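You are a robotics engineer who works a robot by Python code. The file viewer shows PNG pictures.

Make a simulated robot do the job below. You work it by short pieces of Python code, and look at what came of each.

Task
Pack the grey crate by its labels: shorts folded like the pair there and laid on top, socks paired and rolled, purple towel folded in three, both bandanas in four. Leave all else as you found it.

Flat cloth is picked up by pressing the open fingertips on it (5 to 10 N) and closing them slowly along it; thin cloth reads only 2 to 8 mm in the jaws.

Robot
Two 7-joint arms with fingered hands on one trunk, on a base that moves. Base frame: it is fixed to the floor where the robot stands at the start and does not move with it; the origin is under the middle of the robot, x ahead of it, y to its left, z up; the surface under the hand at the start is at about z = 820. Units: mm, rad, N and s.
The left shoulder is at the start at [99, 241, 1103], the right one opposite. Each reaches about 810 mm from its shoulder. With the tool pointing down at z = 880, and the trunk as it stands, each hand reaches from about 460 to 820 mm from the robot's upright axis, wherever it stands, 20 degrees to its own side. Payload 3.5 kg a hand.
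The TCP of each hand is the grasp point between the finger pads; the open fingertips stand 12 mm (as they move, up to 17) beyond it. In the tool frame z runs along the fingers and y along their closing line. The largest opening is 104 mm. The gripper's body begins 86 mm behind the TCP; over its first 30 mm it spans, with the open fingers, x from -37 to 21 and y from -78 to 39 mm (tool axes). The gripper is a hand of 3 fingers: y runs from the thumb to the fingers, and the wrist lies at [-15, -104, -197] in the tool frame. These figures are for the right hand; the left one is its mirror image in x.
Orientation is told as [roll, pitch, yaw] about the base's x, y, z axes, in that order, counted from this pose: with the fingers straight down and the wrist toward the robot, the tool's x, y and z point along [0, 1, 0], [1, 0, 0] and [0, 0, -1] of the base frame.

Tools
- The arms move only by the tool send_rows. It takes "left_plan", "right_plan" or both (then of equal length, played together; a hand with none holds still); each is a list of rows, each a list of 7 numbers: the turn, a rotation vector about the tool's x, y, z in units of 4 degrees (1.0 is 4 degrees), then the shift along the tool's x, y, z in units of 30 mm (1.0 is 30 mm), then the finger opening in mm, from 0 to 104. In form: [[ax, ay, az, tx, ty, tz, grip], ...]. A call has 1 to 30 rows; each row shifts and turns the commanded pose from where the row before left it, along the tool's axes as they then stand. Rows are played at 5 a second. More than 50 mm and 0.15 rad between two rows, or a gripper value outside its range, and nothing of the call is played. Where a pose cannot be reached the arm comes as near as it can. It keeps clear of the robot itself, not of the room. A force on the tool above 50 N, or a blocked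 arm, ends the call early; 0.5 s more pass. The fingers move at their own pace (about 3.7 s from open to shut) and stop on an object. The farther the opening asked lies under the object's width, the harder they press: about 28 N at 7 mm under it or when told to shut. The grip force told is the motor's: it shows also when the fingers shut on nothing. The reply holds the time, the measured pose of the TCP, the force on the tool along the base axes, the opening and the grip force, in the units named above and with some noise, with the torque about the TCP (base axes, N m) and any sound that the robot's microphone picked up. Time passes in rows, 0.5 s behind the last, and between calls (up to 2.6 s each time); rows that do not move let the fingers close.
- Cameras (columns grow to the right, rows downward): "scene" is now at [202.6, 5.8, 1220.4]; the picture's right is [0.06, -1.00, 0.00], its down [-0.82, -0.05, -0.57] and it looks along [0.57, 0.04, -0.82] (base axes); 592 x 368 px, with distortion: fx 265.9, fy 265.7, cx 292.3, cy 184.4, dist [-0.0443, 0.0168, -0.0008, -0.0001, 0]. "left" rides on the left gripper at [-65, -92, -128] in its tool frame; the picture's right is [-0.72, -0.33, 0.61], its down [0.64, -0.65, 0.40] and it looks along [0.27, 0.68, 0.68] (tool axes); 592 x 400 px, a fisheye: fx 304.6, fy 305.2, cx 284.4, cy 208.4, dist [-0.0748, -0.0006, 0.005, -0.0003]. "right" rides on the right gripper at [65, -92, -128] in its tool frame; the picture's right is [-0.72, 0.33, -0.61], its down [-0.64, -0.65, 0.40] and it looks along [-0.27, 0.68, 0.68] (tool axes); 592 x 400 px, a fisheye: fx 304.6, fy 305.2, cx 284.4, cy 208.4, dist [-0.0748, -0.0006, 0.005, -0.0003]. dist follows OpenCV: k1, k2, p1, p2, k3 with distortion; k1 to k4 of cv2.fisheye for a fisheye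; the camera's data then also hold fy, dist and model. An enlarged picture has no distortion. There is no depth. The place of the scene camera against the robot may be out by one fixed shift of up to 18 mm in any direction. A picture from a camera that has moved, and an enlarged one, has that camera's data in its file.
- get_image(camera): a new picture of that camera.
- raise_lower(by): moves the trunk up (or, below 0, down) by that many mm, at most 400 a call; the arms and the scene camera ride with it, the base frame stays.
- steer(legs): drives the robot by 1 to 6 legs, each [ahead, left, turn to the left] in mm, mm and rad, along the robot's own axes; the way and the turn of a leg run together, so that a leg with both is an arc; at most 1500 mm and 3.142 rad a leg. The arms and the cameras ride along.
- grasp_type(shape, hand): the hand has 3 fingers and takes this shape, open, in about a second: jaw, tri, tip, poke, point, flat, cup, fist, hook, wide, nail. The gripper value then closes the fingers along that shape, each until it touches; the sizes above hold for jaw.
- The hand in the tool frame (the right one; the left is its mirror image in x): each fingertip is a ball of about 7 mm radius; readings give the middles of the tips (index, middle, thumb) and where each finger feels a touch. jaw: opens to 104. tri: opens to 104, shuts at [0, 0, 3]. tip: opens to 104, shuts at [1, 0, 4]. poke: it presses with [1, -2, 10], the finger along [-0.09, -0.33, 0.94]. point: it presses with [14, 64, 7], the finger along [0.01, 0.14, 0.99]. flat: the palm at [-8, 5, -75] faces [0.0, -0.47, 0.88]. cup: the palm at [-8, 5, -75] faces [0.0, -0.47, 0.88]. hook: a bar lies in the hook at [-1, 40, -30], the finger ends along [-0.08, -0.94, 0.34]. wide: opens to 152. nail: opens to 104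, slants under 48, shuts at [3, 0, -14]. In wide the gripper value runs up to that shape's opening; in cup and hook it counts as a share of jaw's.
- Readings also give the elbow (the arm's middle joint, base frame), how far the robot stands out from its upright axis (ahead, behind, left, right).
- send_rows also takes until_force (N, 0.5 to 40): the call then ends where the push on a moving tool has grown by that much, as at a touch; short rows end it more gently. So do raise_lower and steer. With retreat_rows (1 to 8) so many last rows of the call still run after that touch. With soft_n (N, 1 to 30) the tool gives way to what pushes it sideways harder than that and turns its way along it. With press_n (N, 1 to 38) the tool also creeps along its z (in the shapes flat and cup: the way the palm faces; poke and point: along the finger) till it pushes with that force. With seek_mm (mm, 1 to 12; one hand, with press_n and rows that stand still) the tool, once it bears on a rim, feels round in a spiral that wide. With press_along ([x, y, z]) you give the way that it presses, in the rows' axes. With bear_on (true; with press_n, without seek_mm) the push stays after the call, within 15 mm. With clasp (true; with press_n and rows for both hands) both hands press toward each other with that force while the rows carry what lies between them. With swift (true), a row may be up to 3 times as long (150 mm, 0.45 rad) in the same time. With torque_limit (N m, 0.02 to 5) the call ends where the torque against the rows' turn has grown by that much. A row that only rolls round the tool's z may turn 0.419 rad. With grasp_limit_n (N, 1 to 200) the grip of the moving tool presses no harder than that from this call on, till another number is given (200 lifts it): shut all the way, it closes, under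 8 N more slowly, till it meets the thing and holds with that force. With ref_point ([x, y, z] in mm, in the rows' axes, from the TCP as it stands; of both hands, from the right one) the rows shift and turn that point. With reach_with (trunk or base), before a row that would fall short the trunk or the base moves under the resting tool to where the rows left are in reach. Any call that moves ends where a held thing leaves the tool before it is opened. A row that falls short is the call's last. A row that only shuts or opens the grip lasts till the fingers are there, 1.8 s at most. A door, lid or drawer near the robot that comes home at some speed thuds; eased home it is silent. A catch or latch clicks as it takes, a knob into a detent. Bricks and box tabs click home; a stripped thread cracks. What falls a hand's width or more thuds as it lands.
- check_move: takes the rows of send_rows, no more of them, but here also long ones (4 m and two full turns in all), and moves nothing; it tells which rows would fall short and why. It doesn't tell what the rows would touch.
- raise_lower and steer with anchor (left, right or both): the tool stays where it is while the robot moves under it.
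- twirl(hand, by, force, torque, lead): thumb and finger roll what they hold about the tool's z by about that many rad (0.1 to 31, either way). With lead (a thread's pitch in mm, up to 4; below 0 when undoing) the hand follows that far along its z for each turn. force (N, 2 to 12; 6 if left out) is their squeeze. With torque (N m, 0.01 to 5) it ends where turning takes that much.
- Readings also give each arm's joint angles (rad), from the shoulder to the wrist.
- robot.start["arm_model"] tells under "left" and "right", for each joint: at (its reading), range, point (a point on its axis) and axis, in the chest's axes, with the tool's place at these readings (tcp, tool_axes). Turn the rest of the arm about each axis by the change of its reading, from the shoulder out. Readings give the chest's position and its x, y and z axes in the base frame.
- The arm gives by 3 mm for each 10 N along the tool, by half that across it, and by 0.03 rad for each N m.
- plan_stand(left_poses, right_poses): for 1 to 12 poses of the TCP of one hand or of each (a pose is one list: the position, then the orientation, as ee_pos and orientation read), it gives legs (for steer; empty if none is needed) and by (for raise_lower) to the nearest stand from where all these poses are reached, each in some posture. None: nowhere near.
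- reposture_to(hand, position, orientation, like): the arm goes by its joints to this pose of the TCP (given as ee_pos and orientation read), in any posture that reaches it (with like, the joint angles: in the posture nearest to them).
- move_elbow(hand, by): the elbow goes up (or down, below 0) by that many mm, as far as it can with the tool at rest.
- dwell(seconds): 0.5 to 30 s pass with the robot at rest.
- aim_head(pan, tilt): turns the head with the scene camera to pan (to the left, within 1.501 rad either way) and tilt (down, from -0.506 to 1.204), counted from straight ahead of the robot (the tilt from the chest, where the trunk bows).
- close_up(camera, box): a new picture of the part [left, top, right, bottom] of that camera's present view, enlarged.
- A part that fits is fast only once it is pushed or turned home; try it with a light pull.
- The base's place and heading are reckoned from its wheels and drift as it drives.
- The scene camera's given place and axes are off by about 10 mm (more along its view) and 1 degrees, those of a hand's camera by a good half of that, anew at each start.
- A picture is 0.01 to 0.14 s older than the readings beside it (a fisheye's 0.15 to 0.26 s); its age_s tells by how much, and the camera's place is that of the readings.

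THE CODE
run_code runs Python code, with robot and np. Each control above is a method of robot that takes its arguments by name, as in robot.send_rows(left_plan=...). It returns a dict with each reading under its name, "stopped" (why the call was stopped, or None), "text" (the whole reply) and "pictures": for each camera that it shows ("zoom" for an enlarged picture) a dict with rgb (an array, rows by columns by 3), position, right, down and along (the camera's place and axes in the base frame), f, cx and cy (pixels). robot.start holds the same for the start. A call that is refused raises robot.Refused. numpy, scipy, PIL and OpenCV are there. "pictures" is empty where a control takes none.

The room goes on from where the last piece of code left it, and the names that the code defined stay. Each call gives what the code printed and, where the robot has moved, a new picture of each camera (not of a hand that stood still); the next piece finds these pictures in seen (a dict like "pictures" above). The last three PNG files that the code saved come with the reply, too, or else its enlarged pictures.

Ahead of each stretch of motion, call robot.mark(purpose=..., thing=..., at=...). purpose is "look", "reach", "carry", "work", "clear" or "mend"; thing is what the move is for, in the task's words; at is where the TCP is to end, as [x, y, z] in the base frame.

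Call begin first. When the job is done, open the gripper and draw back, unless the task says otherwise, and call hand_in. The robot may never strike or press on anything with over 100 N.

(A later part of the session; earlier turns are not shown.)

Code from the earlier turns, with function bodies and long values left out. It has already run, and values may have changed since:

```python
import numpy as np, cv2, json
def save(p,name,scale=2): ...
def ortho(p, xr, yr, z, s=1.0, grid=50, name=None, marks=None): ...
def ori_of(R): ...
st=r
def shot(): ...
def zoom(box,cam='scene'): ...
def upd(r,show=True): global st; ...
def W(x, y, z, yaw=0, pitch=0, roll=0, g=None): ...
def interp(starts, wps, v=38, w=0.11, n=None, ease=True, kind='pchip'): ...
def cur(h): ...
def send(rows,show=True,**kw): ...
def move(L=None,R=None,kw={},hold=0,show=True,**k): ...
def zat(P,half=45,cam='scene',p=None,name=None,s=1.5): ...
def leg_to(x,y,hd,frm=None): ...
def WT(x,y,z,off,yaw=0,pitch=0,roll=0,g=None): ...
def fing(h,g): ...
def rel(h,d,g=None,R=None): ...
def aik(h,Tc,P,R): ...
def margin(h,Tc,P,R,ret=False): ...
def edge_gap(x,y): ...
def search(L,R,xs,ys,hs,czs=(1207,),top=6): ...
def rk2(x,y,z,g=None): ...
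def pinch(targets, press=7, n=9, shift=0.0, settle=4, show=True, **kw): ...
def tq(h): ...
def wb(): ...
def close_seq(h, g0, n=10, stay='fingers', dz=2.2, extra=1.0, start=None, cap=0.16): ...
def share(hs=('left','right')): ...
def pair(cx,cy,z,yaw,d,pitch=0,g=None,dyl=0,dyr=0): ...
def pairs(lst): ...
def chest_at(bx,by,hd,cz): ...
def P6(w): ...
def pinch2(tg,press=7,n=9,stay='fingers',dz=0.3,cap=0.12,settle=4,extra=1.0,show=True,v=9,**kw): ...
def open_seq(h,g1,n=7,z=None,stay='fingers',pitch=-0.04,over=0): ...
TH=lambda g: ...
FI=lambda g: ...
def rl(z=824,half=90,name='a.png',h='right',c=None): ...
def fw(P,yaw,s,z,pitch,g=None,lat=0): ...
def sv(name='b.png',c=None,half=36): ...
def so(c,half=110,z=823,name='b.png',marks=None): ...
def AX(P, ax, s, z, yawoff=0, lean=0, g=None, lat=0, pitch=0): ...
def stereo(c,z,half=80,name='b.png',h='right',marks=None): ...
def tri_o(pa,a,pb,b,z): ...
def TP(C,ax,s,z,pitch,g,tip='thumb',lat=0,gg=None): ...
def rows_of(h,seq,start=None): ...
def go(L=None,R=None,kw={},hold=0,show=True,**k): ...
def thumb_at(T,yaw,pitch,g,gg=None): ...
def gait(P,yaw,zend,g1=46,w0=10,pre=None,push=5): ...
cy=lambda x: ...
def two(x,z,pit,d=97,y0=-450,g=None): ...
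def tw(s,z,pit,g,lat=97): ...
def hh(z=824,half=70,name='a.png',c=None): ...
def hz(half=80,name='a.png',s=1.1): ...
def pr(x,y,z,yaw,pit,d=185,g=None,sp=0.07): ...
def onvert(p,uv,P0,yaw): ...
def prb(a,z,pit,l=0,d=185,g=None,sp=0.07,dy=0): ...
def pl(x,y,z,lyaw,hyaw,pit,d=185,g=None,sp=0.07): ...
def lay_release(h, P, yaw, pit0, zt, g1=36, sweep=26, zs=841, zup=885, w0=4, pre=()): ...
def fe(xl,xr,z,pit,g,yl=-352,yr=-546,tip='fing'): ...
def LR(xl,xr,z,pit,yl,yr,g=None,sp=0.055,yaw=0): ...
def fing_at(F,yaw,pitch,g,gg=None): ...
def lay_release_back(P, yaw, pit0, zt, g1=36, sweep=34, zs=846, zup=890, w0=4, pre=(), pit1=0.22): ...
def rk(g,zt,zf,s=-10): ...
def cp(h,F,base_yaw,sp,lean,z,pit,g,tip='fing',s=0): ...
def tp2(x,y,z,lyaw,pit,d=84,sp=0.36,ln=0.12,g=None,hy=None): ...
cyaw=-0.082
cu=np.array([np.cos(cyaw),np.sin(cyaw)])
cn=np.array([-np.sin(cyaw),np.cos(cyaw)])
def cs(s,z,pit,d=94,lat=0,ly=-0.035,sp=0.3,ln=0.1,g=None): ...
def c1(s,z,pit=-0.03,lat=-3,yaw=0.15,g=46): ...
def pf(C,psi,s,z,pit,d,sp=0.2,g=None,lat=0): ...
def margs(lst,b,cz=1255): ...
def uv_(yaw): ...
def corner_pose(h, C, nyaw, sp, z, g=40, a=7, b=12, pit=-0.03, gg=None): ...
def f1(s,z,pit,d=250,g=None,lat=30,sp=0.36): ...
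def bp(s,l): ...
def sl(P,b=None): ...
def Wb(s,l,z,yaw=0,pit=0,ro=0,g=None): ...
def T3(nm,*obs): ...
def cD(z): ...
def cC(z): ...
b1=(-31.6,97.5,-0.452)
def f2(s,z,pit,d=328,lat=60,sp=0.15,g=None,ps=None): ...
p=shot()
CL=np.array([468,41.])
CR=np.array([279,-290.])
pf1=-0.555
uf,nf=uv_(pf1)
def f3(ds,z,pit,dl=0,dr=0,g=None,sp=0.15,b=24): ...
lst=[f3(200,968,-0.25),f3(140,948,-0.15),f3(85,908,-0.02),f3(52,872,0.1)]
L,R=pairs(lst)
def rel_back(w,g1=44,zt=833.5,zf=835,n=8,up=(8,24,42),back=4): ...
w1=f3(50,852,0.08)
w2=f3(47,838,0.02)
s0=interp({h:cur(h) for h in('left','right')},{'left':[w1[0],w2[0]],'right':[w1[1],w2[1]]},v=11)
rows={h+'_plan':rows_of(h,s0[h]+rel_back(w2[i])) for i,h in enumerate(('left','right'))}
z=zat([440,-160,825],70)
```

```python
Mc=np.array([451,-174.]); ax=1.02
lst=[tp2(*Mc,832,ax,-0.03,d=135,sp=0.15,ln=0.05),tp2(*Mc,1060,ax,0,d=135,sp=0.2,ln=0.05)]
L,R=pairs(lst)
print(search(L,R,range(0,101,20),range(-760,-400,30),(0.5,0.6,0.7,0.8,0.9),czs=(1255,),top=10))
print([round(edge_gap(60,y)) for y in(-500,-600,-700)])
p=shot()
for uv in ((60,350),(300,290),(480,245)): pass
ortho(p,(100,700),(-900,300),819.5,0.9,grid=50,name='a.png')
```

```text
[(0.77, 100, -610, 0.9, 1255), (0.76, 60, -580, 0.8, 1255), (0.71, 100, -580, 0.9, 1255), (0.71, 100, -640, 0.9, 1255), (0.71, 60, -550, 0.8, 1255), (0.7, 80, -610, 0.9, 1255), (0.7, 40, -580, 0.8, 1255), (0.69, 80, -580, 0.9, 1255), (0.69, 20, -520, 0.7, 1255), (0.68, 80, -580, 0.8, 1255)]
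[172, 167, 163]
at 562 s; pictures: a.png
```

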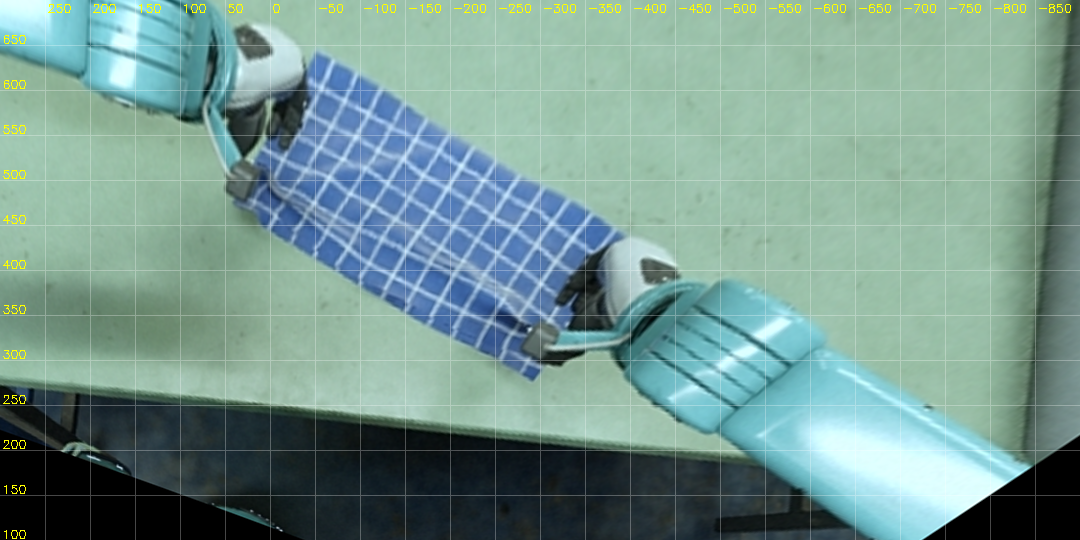

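```python
print(margs(lst,(35,-545,0.72)))
robot.mark(purpose='reach',thing='blue bandana (middle line)',at=[float(v) for v in lst[0][0][0]])
leg=leg_to(35,-545,0.72); print(leg)
upd(robot.steer(legs=[leg]))
p=shot(); save(p,'a.png',2)
z=zat([451,-174,825],62); ortho(z,(240,680),(-430,80),824,2.0,grid=20,name='b.png')
```

```text
[(0.76, 0.78), (0.69, 0.9)]
[-21.016991921425756, -684.1255027687282, 1.172]
t 565.8 stopped: None base [37.1, -540.0, 0.751] chest z 1256.7
  left [302.3, -98.5, 880.1] [0.0, -0.031, 0.494] F [0.4, -0.1, 0.1] w 43.8 gf 0.0
  right [517.3, -361.8, 879.9] [0.003, -0.024, 0.799] F [0.0, -0.6, -0.1] w 43.0 gf 0.0
   > cut short: leg 1
at 566 s; pictures: scene, right, left, a.png, b.png
```

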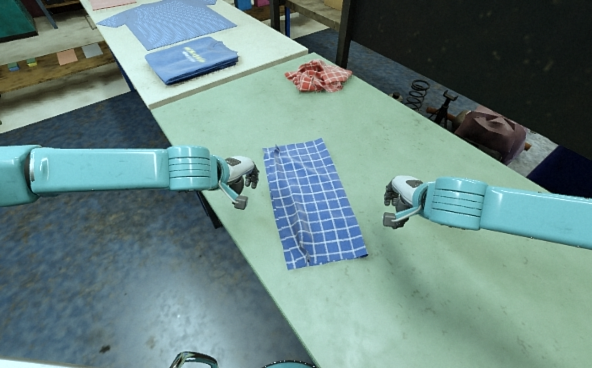

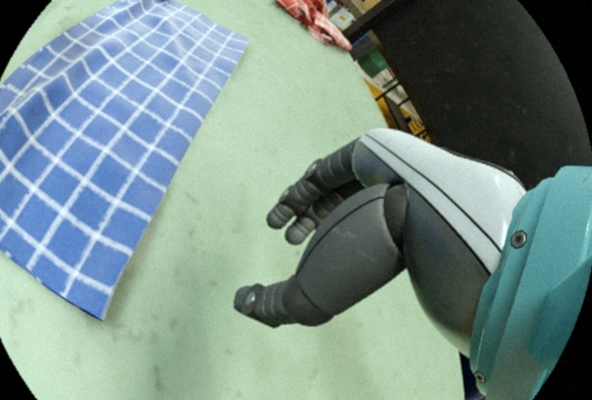

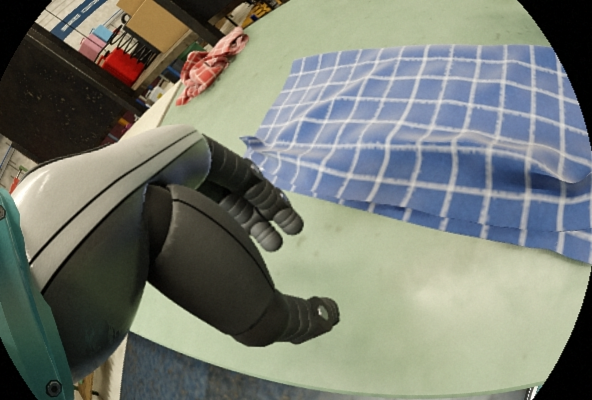

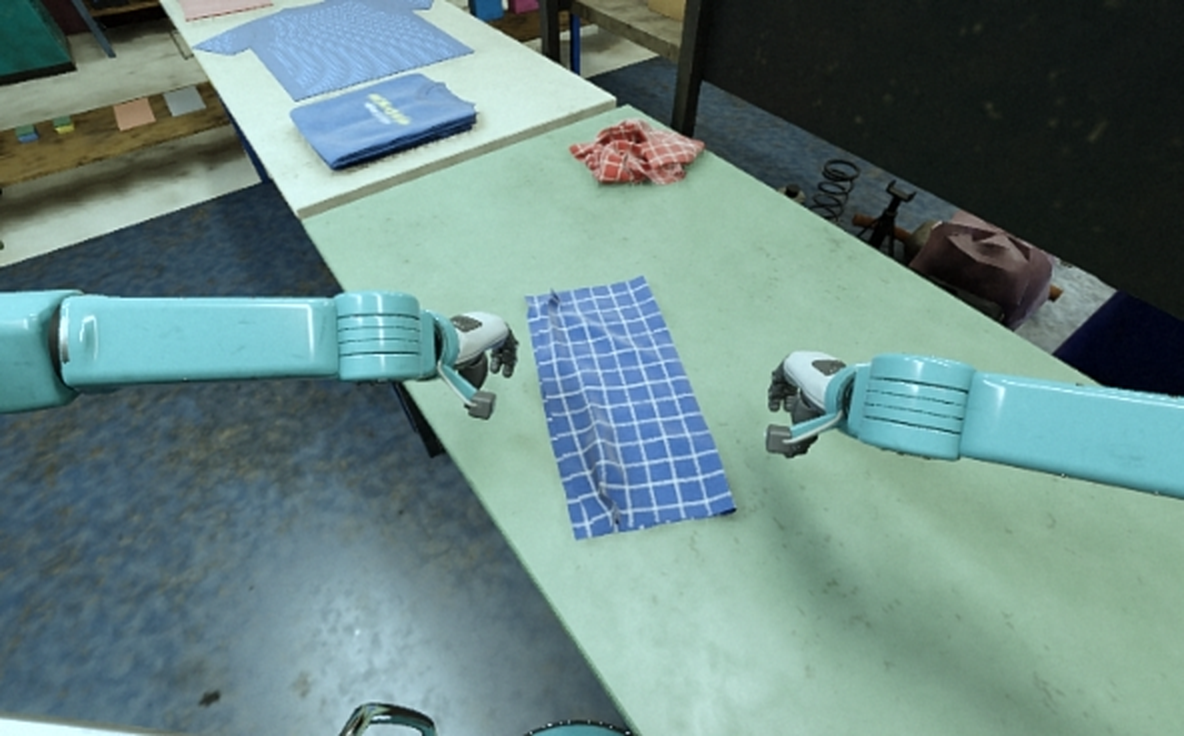

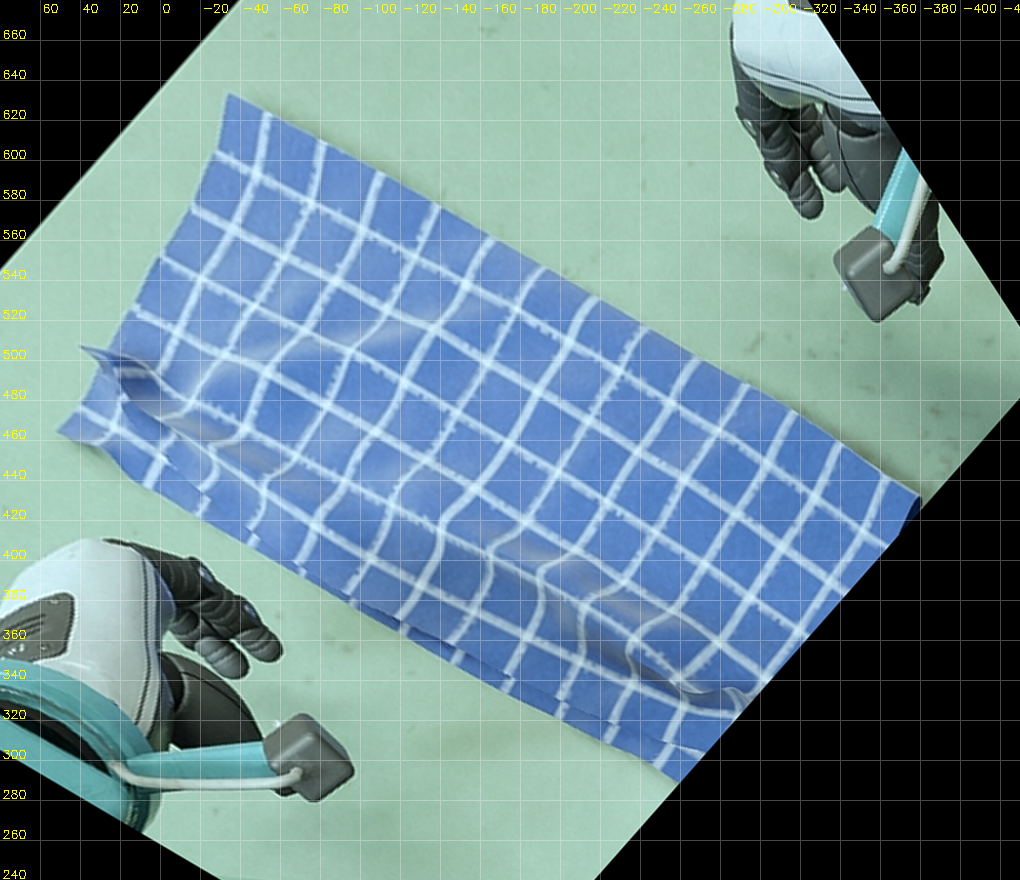

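```python
H0=np.array([363,-120.]); F0=np.array([528,-215.]); dv=(F0-H0)/np.linalg.norm(F0-H0); ax=float(np.arctan2(dv[1],dv[0])+np.pi/2); print(ax,np.linalg.norm(F0-H0))
def mp(z,g=44,sl_=0,sr_=0,pit=-0.03,a=28,b=26,sp=0.17,ln=0.07):
    u=uv_(ax)[0]; l=H0+a*dv+sl_*u; r=F0-b*dv+sr_*u
    return WT(l[0],l[1],z,[0,-0.5,3.2],yaw=ax-sp,pitch=pit,roll=-ln,g=g),WT(r[0],r[1],z,[0,-0.5,3.2],yaw=ax+sp,pitch=pit,roll=ln,g=g)
w=mp(862); go(L=[w[0]],R=[w[1]],v=30)
hh(824,70)
z=zat([451,-174,825],40); save(z,'b.png',1.5)
```

```text
1.0483928950783676 190.3943276465977
7 rows: every row is in reach
t 567.6 stopped: None base [37.2, -540.3, 0.751] chest z 1256.7
  left [387.4, -134.6, 865.4] [-0.068, -0.026, 0.878] F [0.0, 0.1, 0.3] w 43.8 gf 0.0
  right [506.2, -202.4, 866.3] [0.07, -0.028, 1.218] F [0.3, -0.5, -0.2] w 43.0 gf 0.1
   > left joints allow a turn about the tool's z of: [1.047, -1.571]
   > right joints allow a turn about the tool's z of: [1.745, -0.175]
at 568 s; pictures: scene, right, left, a.png, b.png
```

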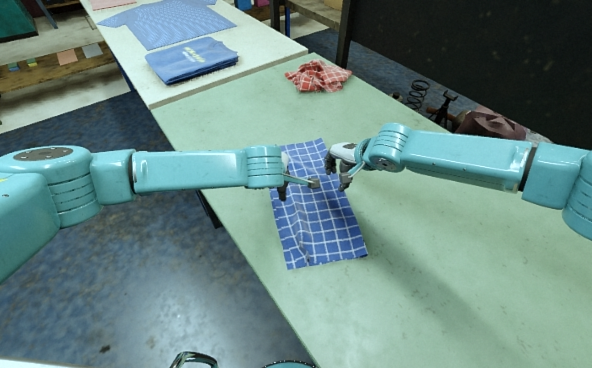

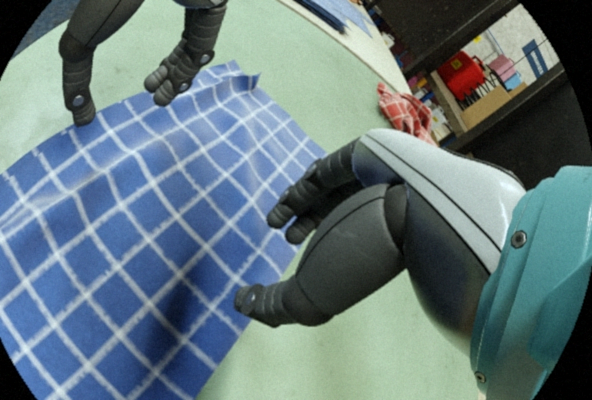

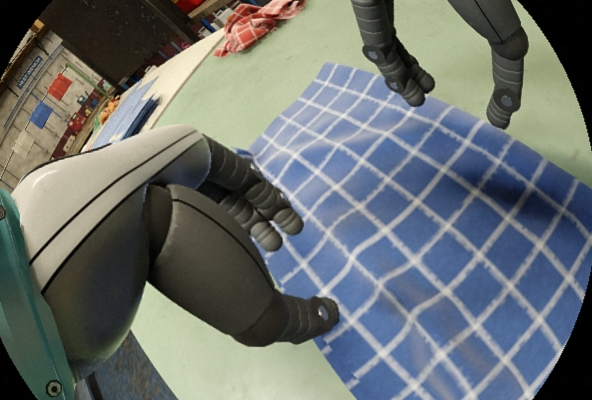

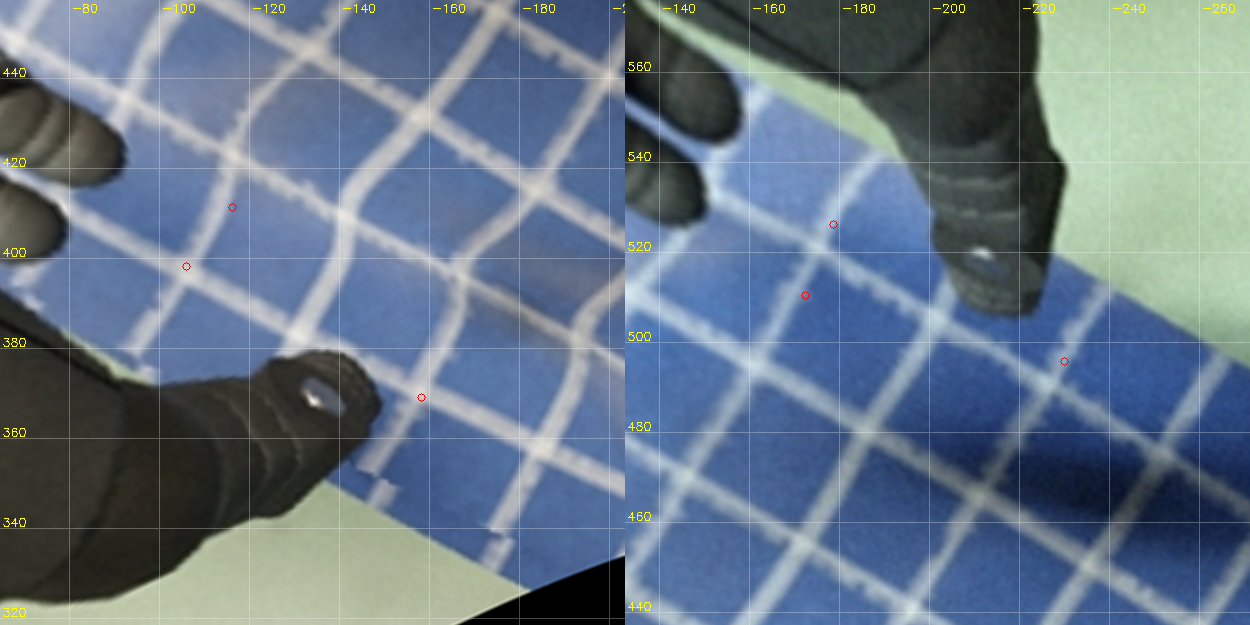

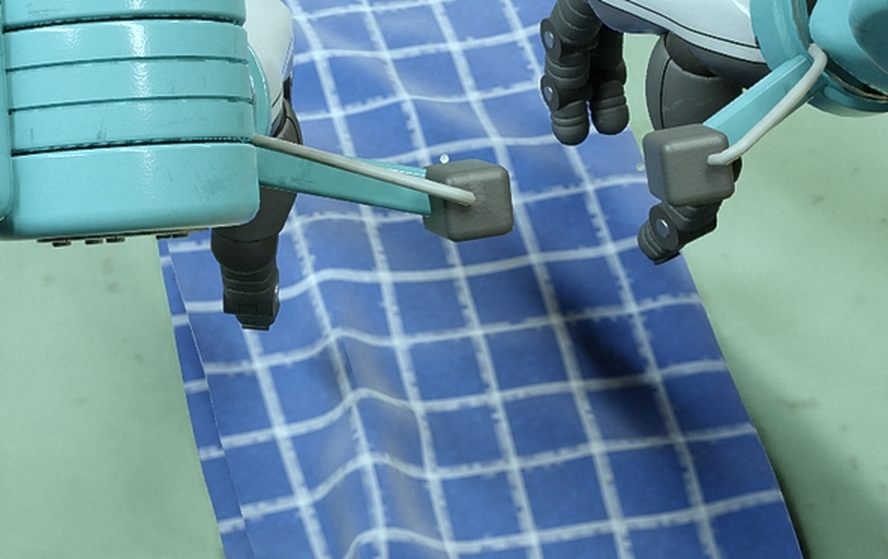

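```python
w=mp(839); move(L=[w[0]],R=[w[1]],v=20,show=False)
w=mp(830)
pinch2({'left':w[0],'right':w[1]},press=7,n=11,stay='mid',dz=0.0,cap=0.12,settle=3)
print(st['left_fingertips'],st['right_fingertips'])
hz(90)
z=zat([451,-174,825],62); ortho(z,(240,680),(-430,80),824,2.0,grid=20,name='b.png')
```

```text
t 573.4 stopped: None base [37.3, -540.3, 0.751] chest z 1256.8
  left [389.6, -134.3, 830.1] [-0.078, -0.077, 0.881] F [0.7, 0.1, 8.2] w 10.1 gf 27.6
  right [504.5, -199.4, 831.5] [0.072, -0.085, 1.224] F [-0.5, 0.6, 8.2] w 4.2 gf 28.1
   > left joints allow a turn about the tool's z of: [1.222, -1.396]
   > right joints allow a turn about the tool's z of: [1.745, -0.175]
[[-1.7, 9.8, 3.1], [11.4, 10.5, 1.7], [-0.9, -2.9, -0.9]] [[8.2, 6.9, 2.8], [-10.7, 8.5, 3.0], [1.5, -1.2, 0.2]]
at 575 s; pictures: scene, right, left, a.png, b.png
```

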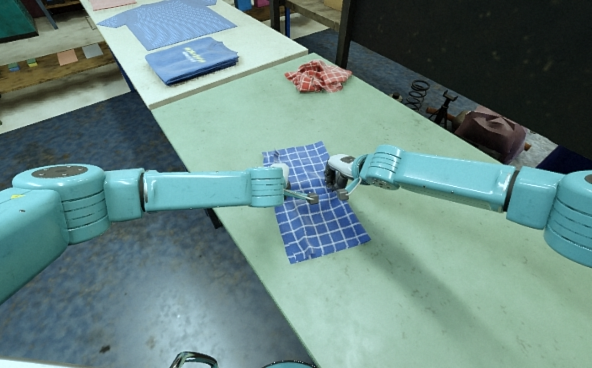

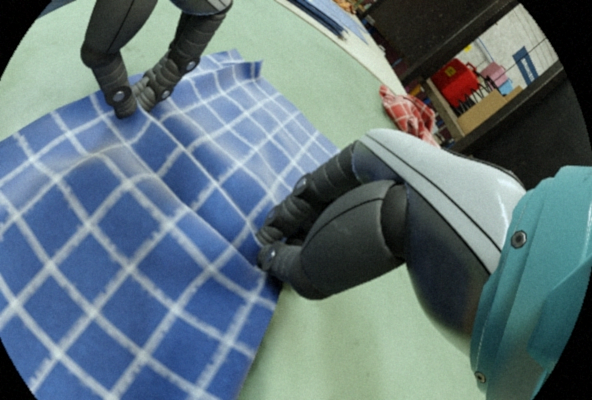

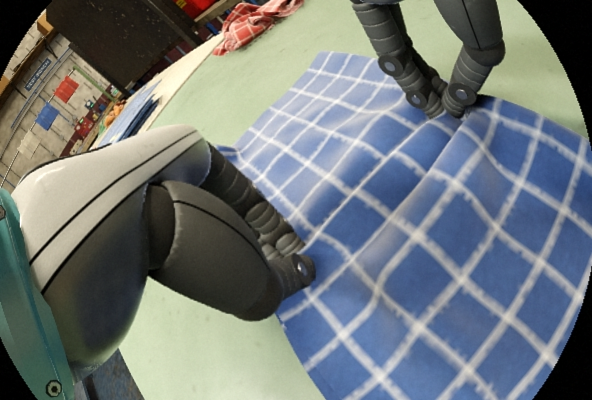

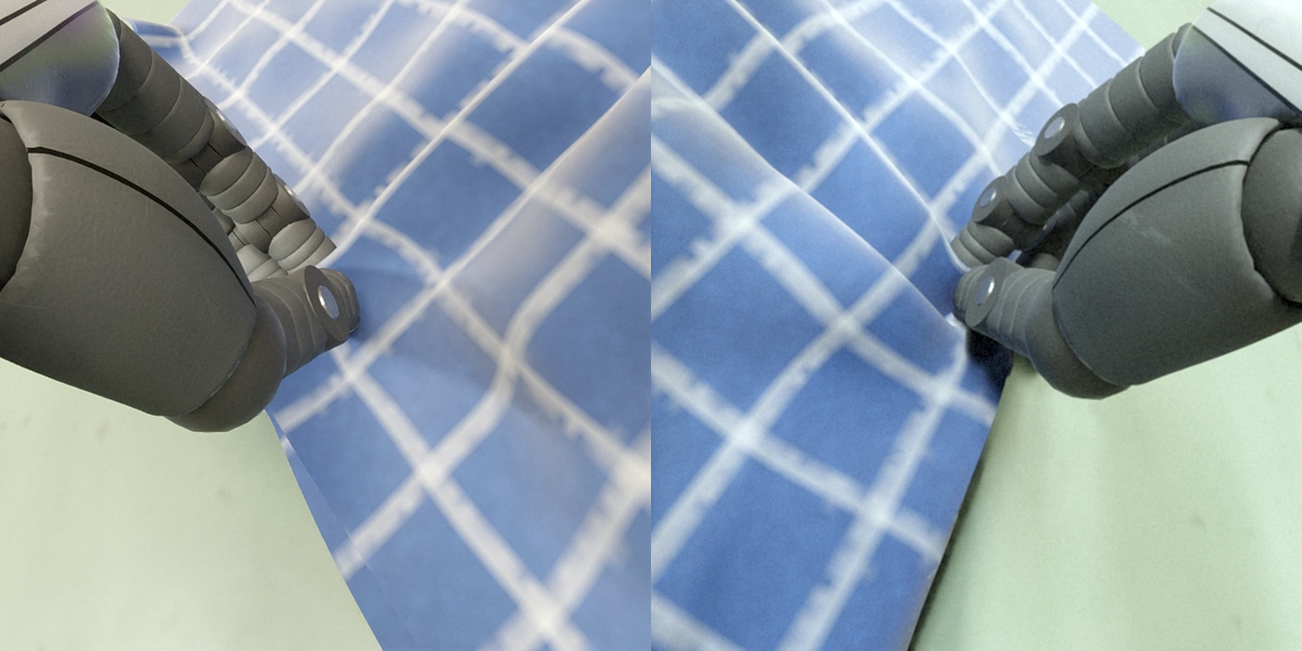

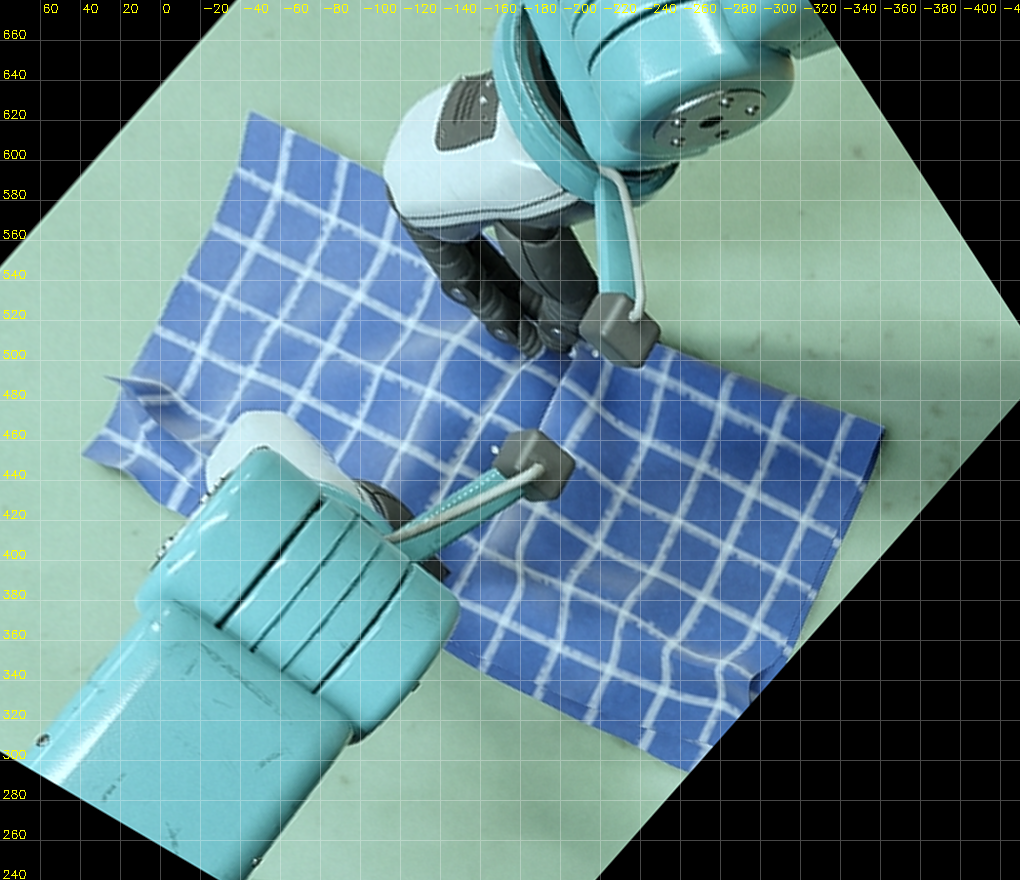

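```python
robot.mark(purpose='work',thing='blue bandana (second fold)',at=[389,-134,1060])
go(L=[rel('left',[1,-0.5,65])],R=[rel('right',[-1,0.5,64])],v=18)
print(st['left_fingertips'],st['right_fingertips'])
hz(120)
z=zat([420,-160,850],45); save((255*(z['rgb']/255.)**0.7).astype(np.uint8),'b.png',1.6)
```

```text
5 rows: every row is in reach
t 576.5 stopped: None base [37.3, -540.3, 0.751] chest z 1256.3
  left [389.6, -134.0, 890.7] [-0.077, -0.07, 0.883] F [0.8, 0.3, -1.0] w 10.1 gf 27.7
  right [504.1, -200.6, 890.5] [0.07, -0.079, 1.22] F [0.3, -0.5, -0.6] w 4.2 gf 27.9
   > left joints allow a turn about the tool's z of: [1.047, -1.745]
   > right joints allow a turn about the tool's z of: [1.92, -0.175]
[[-1.7, 9.8, 3.1], [11.3, 8.6, 3.0], [-0.9, -2.9, -0.9]] [[6.7, 7.5, 2.9], [-9.1, 7.6, 3.0], [0.1, -0.2, 0.7]]
at 577 s; pictures: scene, right, left, a.png, b.png
```

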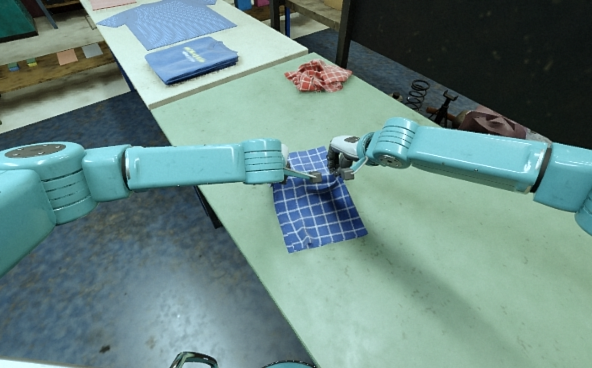

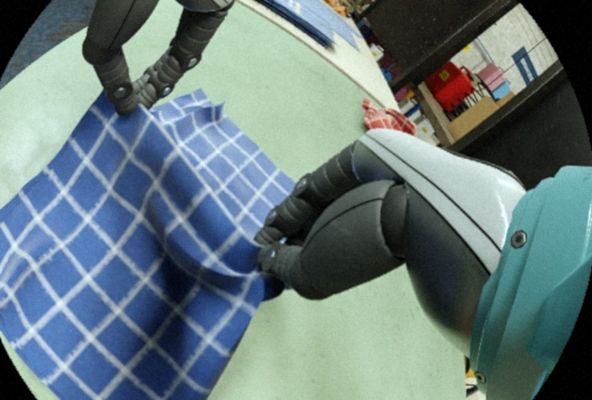

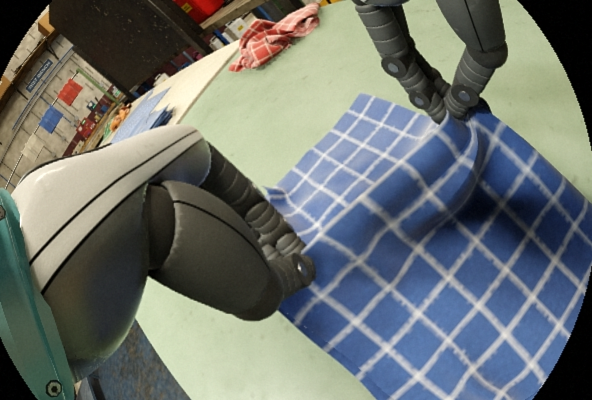

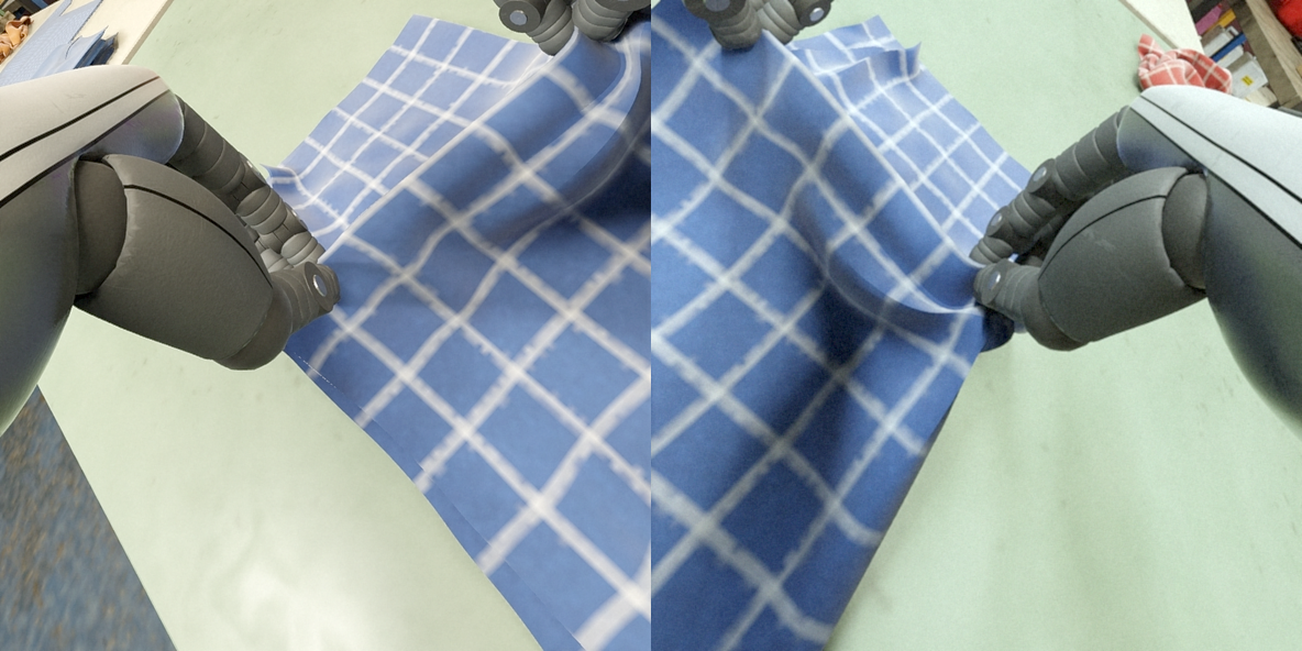

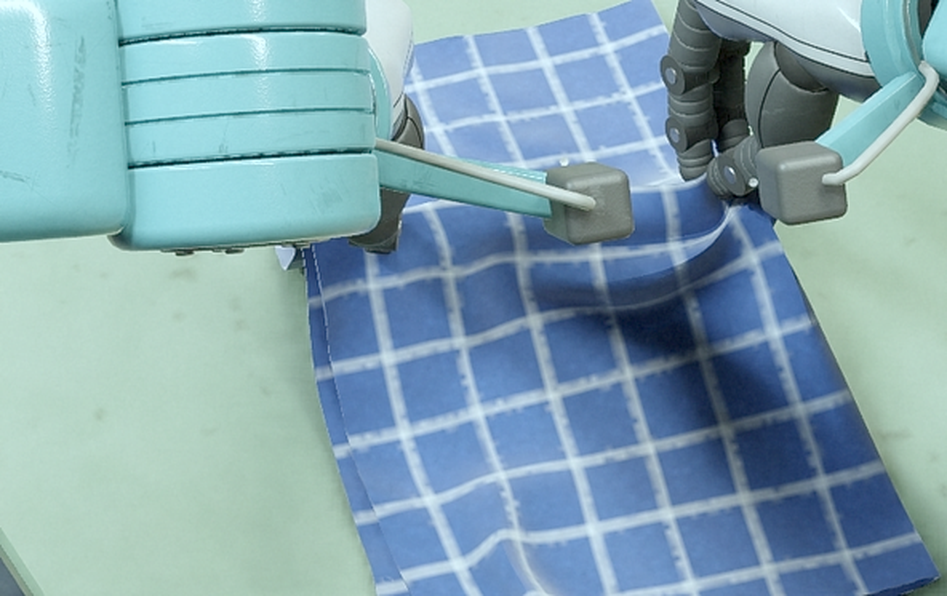

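```python
Mx=(np.array(st['left_ee_pos'][:2])+np.array(st['right_ee_pos'][:2]))/2
print(Mx,np.linalg.norm(np.array(st['left_ee_pos'][:2])-np.array(st['right_ee_pos'][:2])))
lst=[tp2(*Mx,985,1.048,-0.05,d=133,sp=0.17,ln=0.07),tp2(*(Mx+[4,-2]),1055,1.0,-0.03,d=133,sp=0.17,ln=0.07)]
L,R=pairs(lst); go(L,R,v=22,hold=2)
print(st['left_fingertips'],st['right_fingertips'])
hz(150)
z=zat([*Mx,930],65); save((255*(z['rgb']/255.)**0.7).astype(np.uint8),'b.png',1.7)
```

```text
[ 446.85 -167.3 ] 132.46059791500264
9 rows: every row is in reach
t 578.9 stopped: None base [37.3, -540.3, 0.751] chest z 1256.1
  left [395.6, -134.3, 1054.7] [-0.068, -0.028, 0.825] F [0.1, -0.4, -0.6] w 10.1 gf 27.6
  right [507.1, -204.6, 1055.6] [0.066, -0.028, 1.171] F [0.5, -0.4, -0.8] w 4.2 gf 28.7
   > left joints allow a turn about the tool's z of: [2.443, -1.92]
   > right joints allow a turn about the tool's z of: [2.094, -1.396]
[[-1.7, 9.8, 3.1], [11.3, 8.6, 3.0], [-0.9, -2.9, -0.9]] [[6.7, 7.5, 2.9], [-9.1, 7.6, 3.0], [0.1, -0.2, 0.7]]
at 580 s; pictures: scene, right, left, a.png, b.png
```

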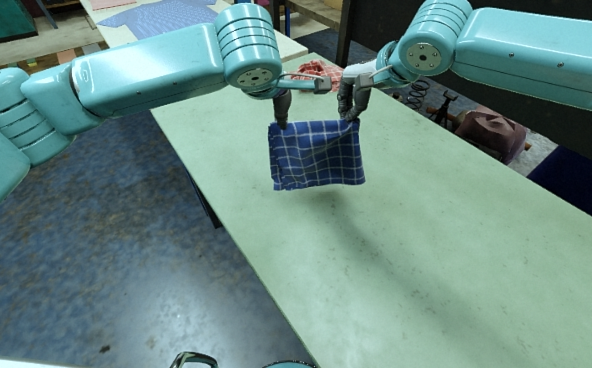

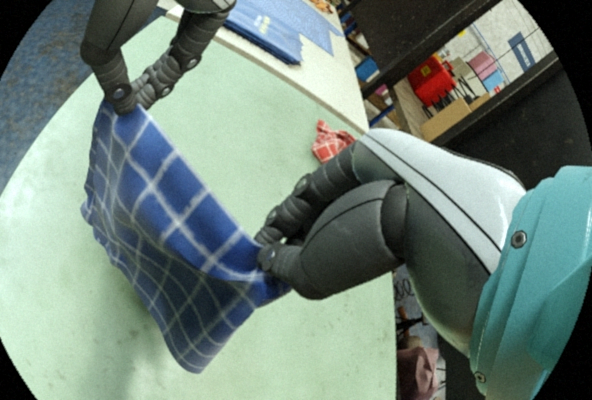

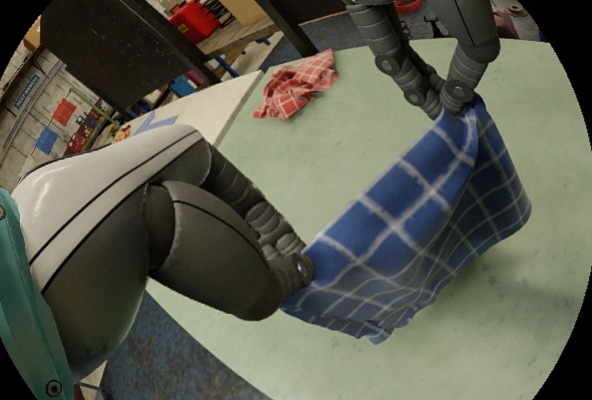

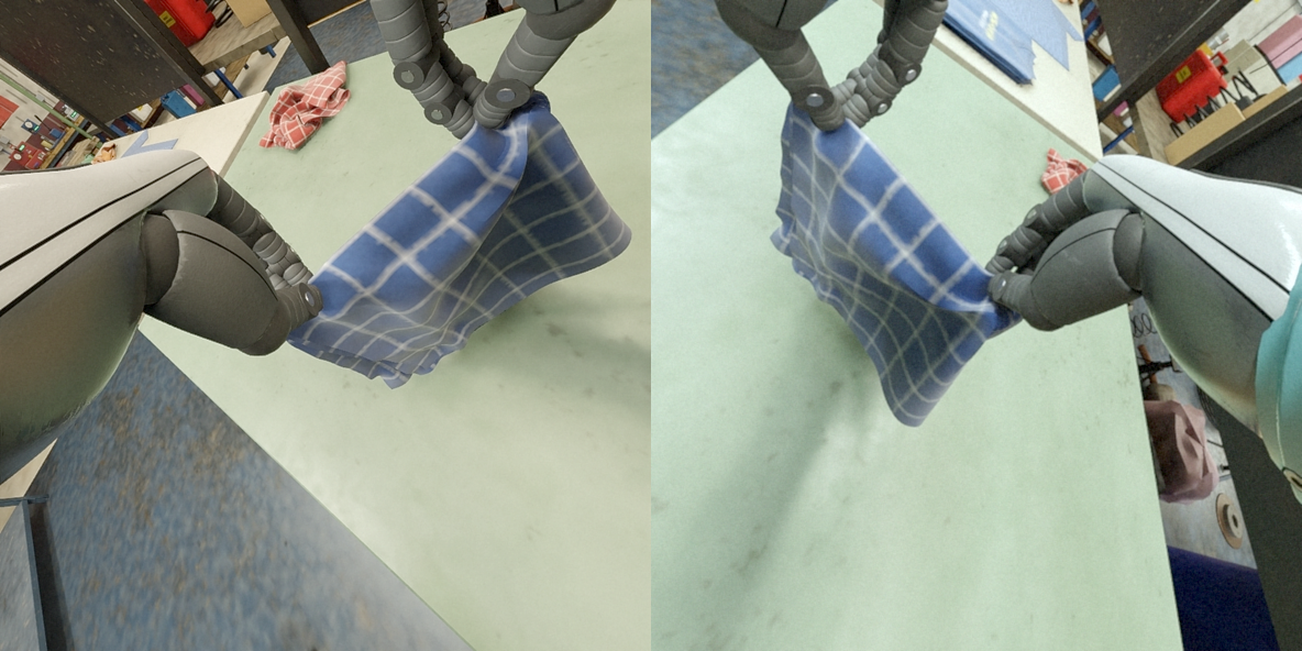

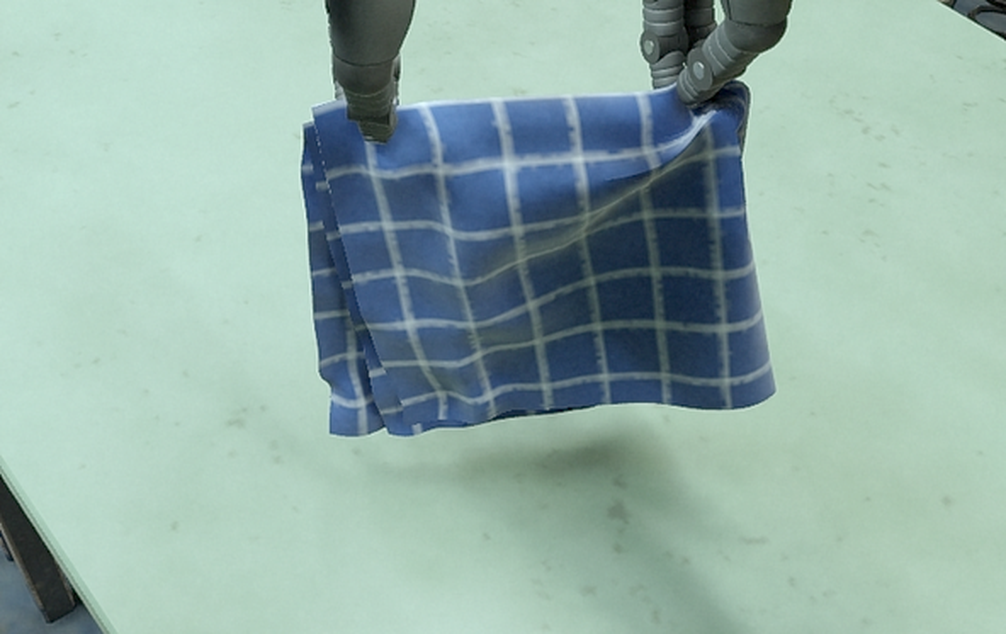

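```python
CC=np.array([677.,-980.])
def cs2(s,z,pit,lat=0,d=133,g=None): return tp2(*(CC+s*cu+lat*cn),z,cyaw,pit,d=d,sp=0.17,ln=0.07,g=g)
lst=[cs2(-135,1130,0),cs2(-125,1040,0),cs2(0,930,-0.1),cs2(85,860,-0.2),cs2(90,855,0),cs2(90,855,0.15)]
for cz in(1255,1207,1170,1140): print(cz,margs(lst,(38,-928,-0.082),cz))
```

```text
1255 [(0.6, 0.61), (0.62, 0.62), (0.75, 0.74), (-0.12, -0.12), (-0.44, -0.44), (-0.69, -0.69)]
1207 [(0.62, 0.62), (0.58, 0.58), (0.8, 0.8), (0.15, 0.15), (-0.21, -0.21), (-0.47, -0.47)]
1170 [(0.64, 0.64), (0.55, 0.56), (0.84, 0.83), (0.36, 0.36), (-0.01, -0.02), (-0.29, -0.29)]
1140 [(0.62, 0.64), (0.55, 0.55), (0.86, 0.86), (0.51, 0.51), (0.14, 0.13), (-0.16, -0.16)]
at 580 s; pictures: none, as the robot has not moved
```

```python
def tb(s,l,z,pit,yaw=0,d=133,g=None,sp=0.17,ln=0.07):
    b=st['robot x, y, heading']; u,n=uv_(b[2]); P=np.array(b[:2])+s*u+l*n
    return tp2(P[0],P[1],z,b[2]+yaw,pit,d=d,sp=sp,ln=ln,g=g)
robot.mark(purpose='carry',thing='blue bandana',at=[float(v) for v in cs2(60,858,-0.1)[0][0]])
w=tb(520,0,1165,0); go(L=[w[0]],R=[w[1]],v=26,w=0.06,show=False)
leg=leg_to(40,-925,-0.082); print(leg)
upd(robot.steer(legs=[leg]))
p=shot(); save(p,'a.png',2)
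ortho(p,(100,950),(-1400,-650),903,1.2,grid=50,name='b.png')
```

```text
6 rows: every row is in reach
[-127.3969656107618, -375.0129767444945, -0.833]
t 584.9 stopped: None base [43.7, -930.9, -0.101] chest z 1258.6
  left [570.3, -914.8, 1165.0] [-0.071, -0.003, -0.262] F [0.3, -0.6, 0.1] w 4.5 gf 28.1
  right [557.8, -1047.6, 1164.6] [0.072, 0.004, 0.068] F [-0.4, -0.6, -0.2] w 3.8 gf 28.0
at 585 s; pictures: scene, right, left, a.png, b.png
```

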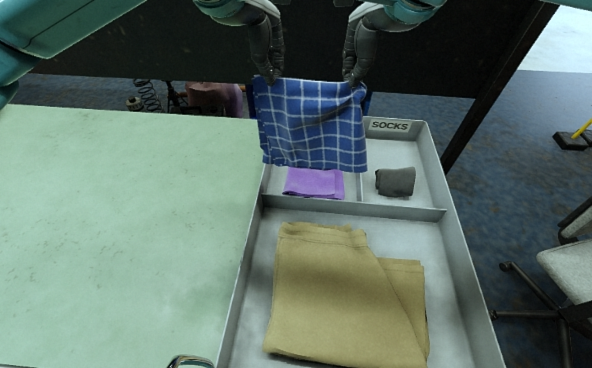

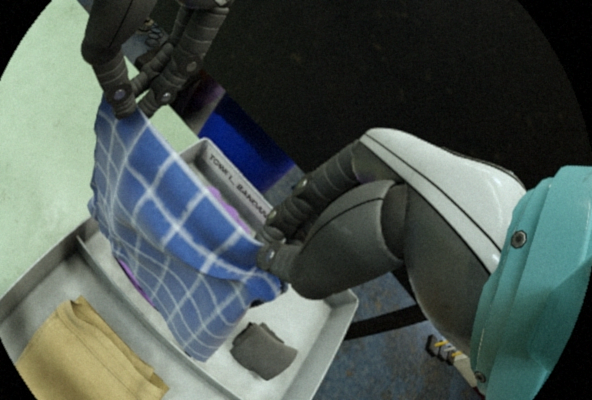

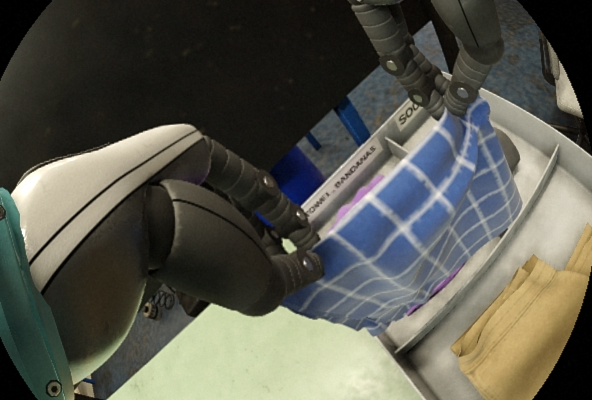

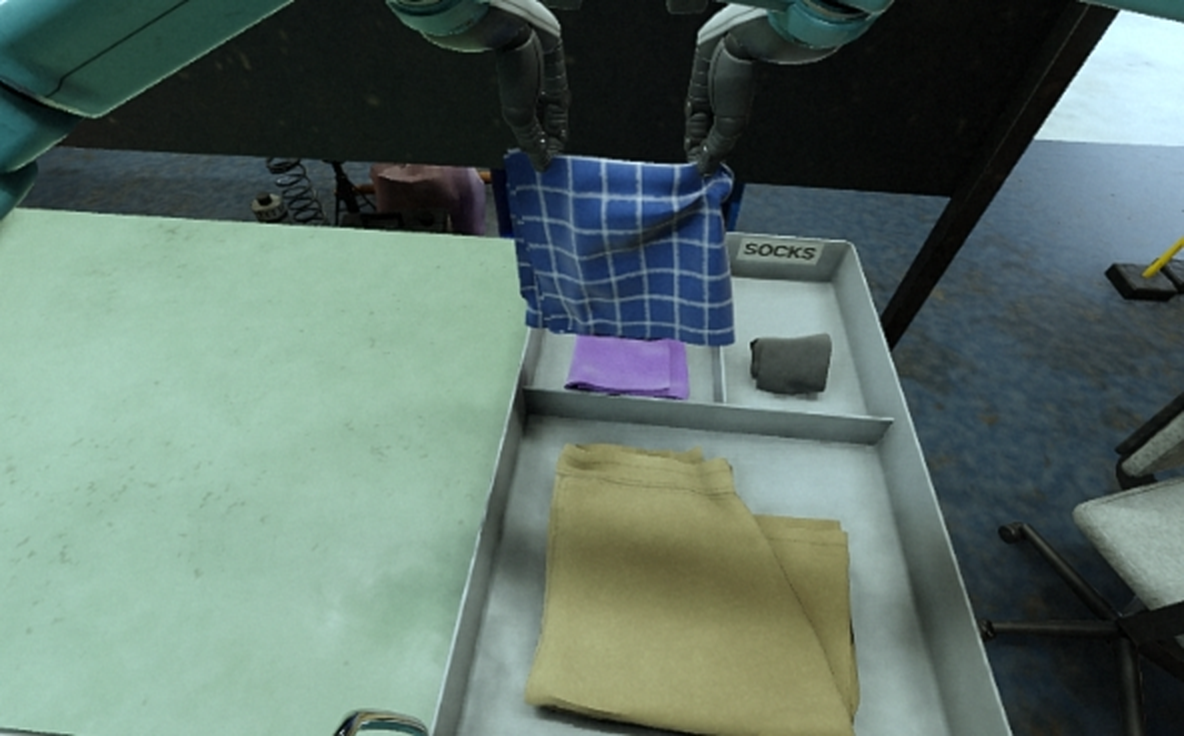

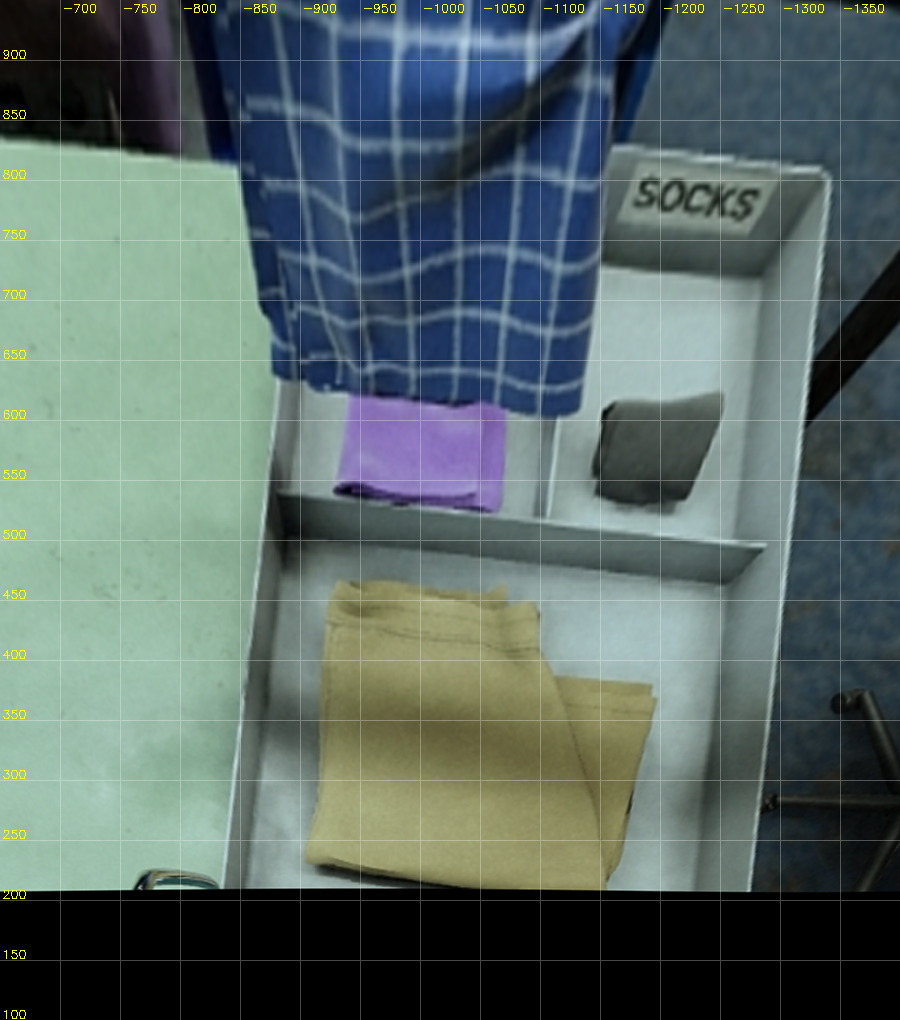

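```python
z=zoom([245,140,385,225]); save((255*(z['rgb']/255.)**0.8).astype(np.uint8),'a.png',1.9)
ortho(z,(480,700),(-1160,-840),880,3.2,grid=20,name='b.png')
ortho(z,(500,720),(-1160,-840),832,3.2,grid=20,name='c.png')
print(st['left_fingertips'],st['right_fingertips'])
```

```text
[[-10.0, 10.1, 4.2], [10.9, 7.5, 2.2], [-4.2, -3.9, 0.9]] [[7.2, 8.3, 3.3], [-9.8, 7.7, 3.2], [0.5, -0.8, -0.3]]
at 587 s; pictures: a.png, b.png, c.png
```

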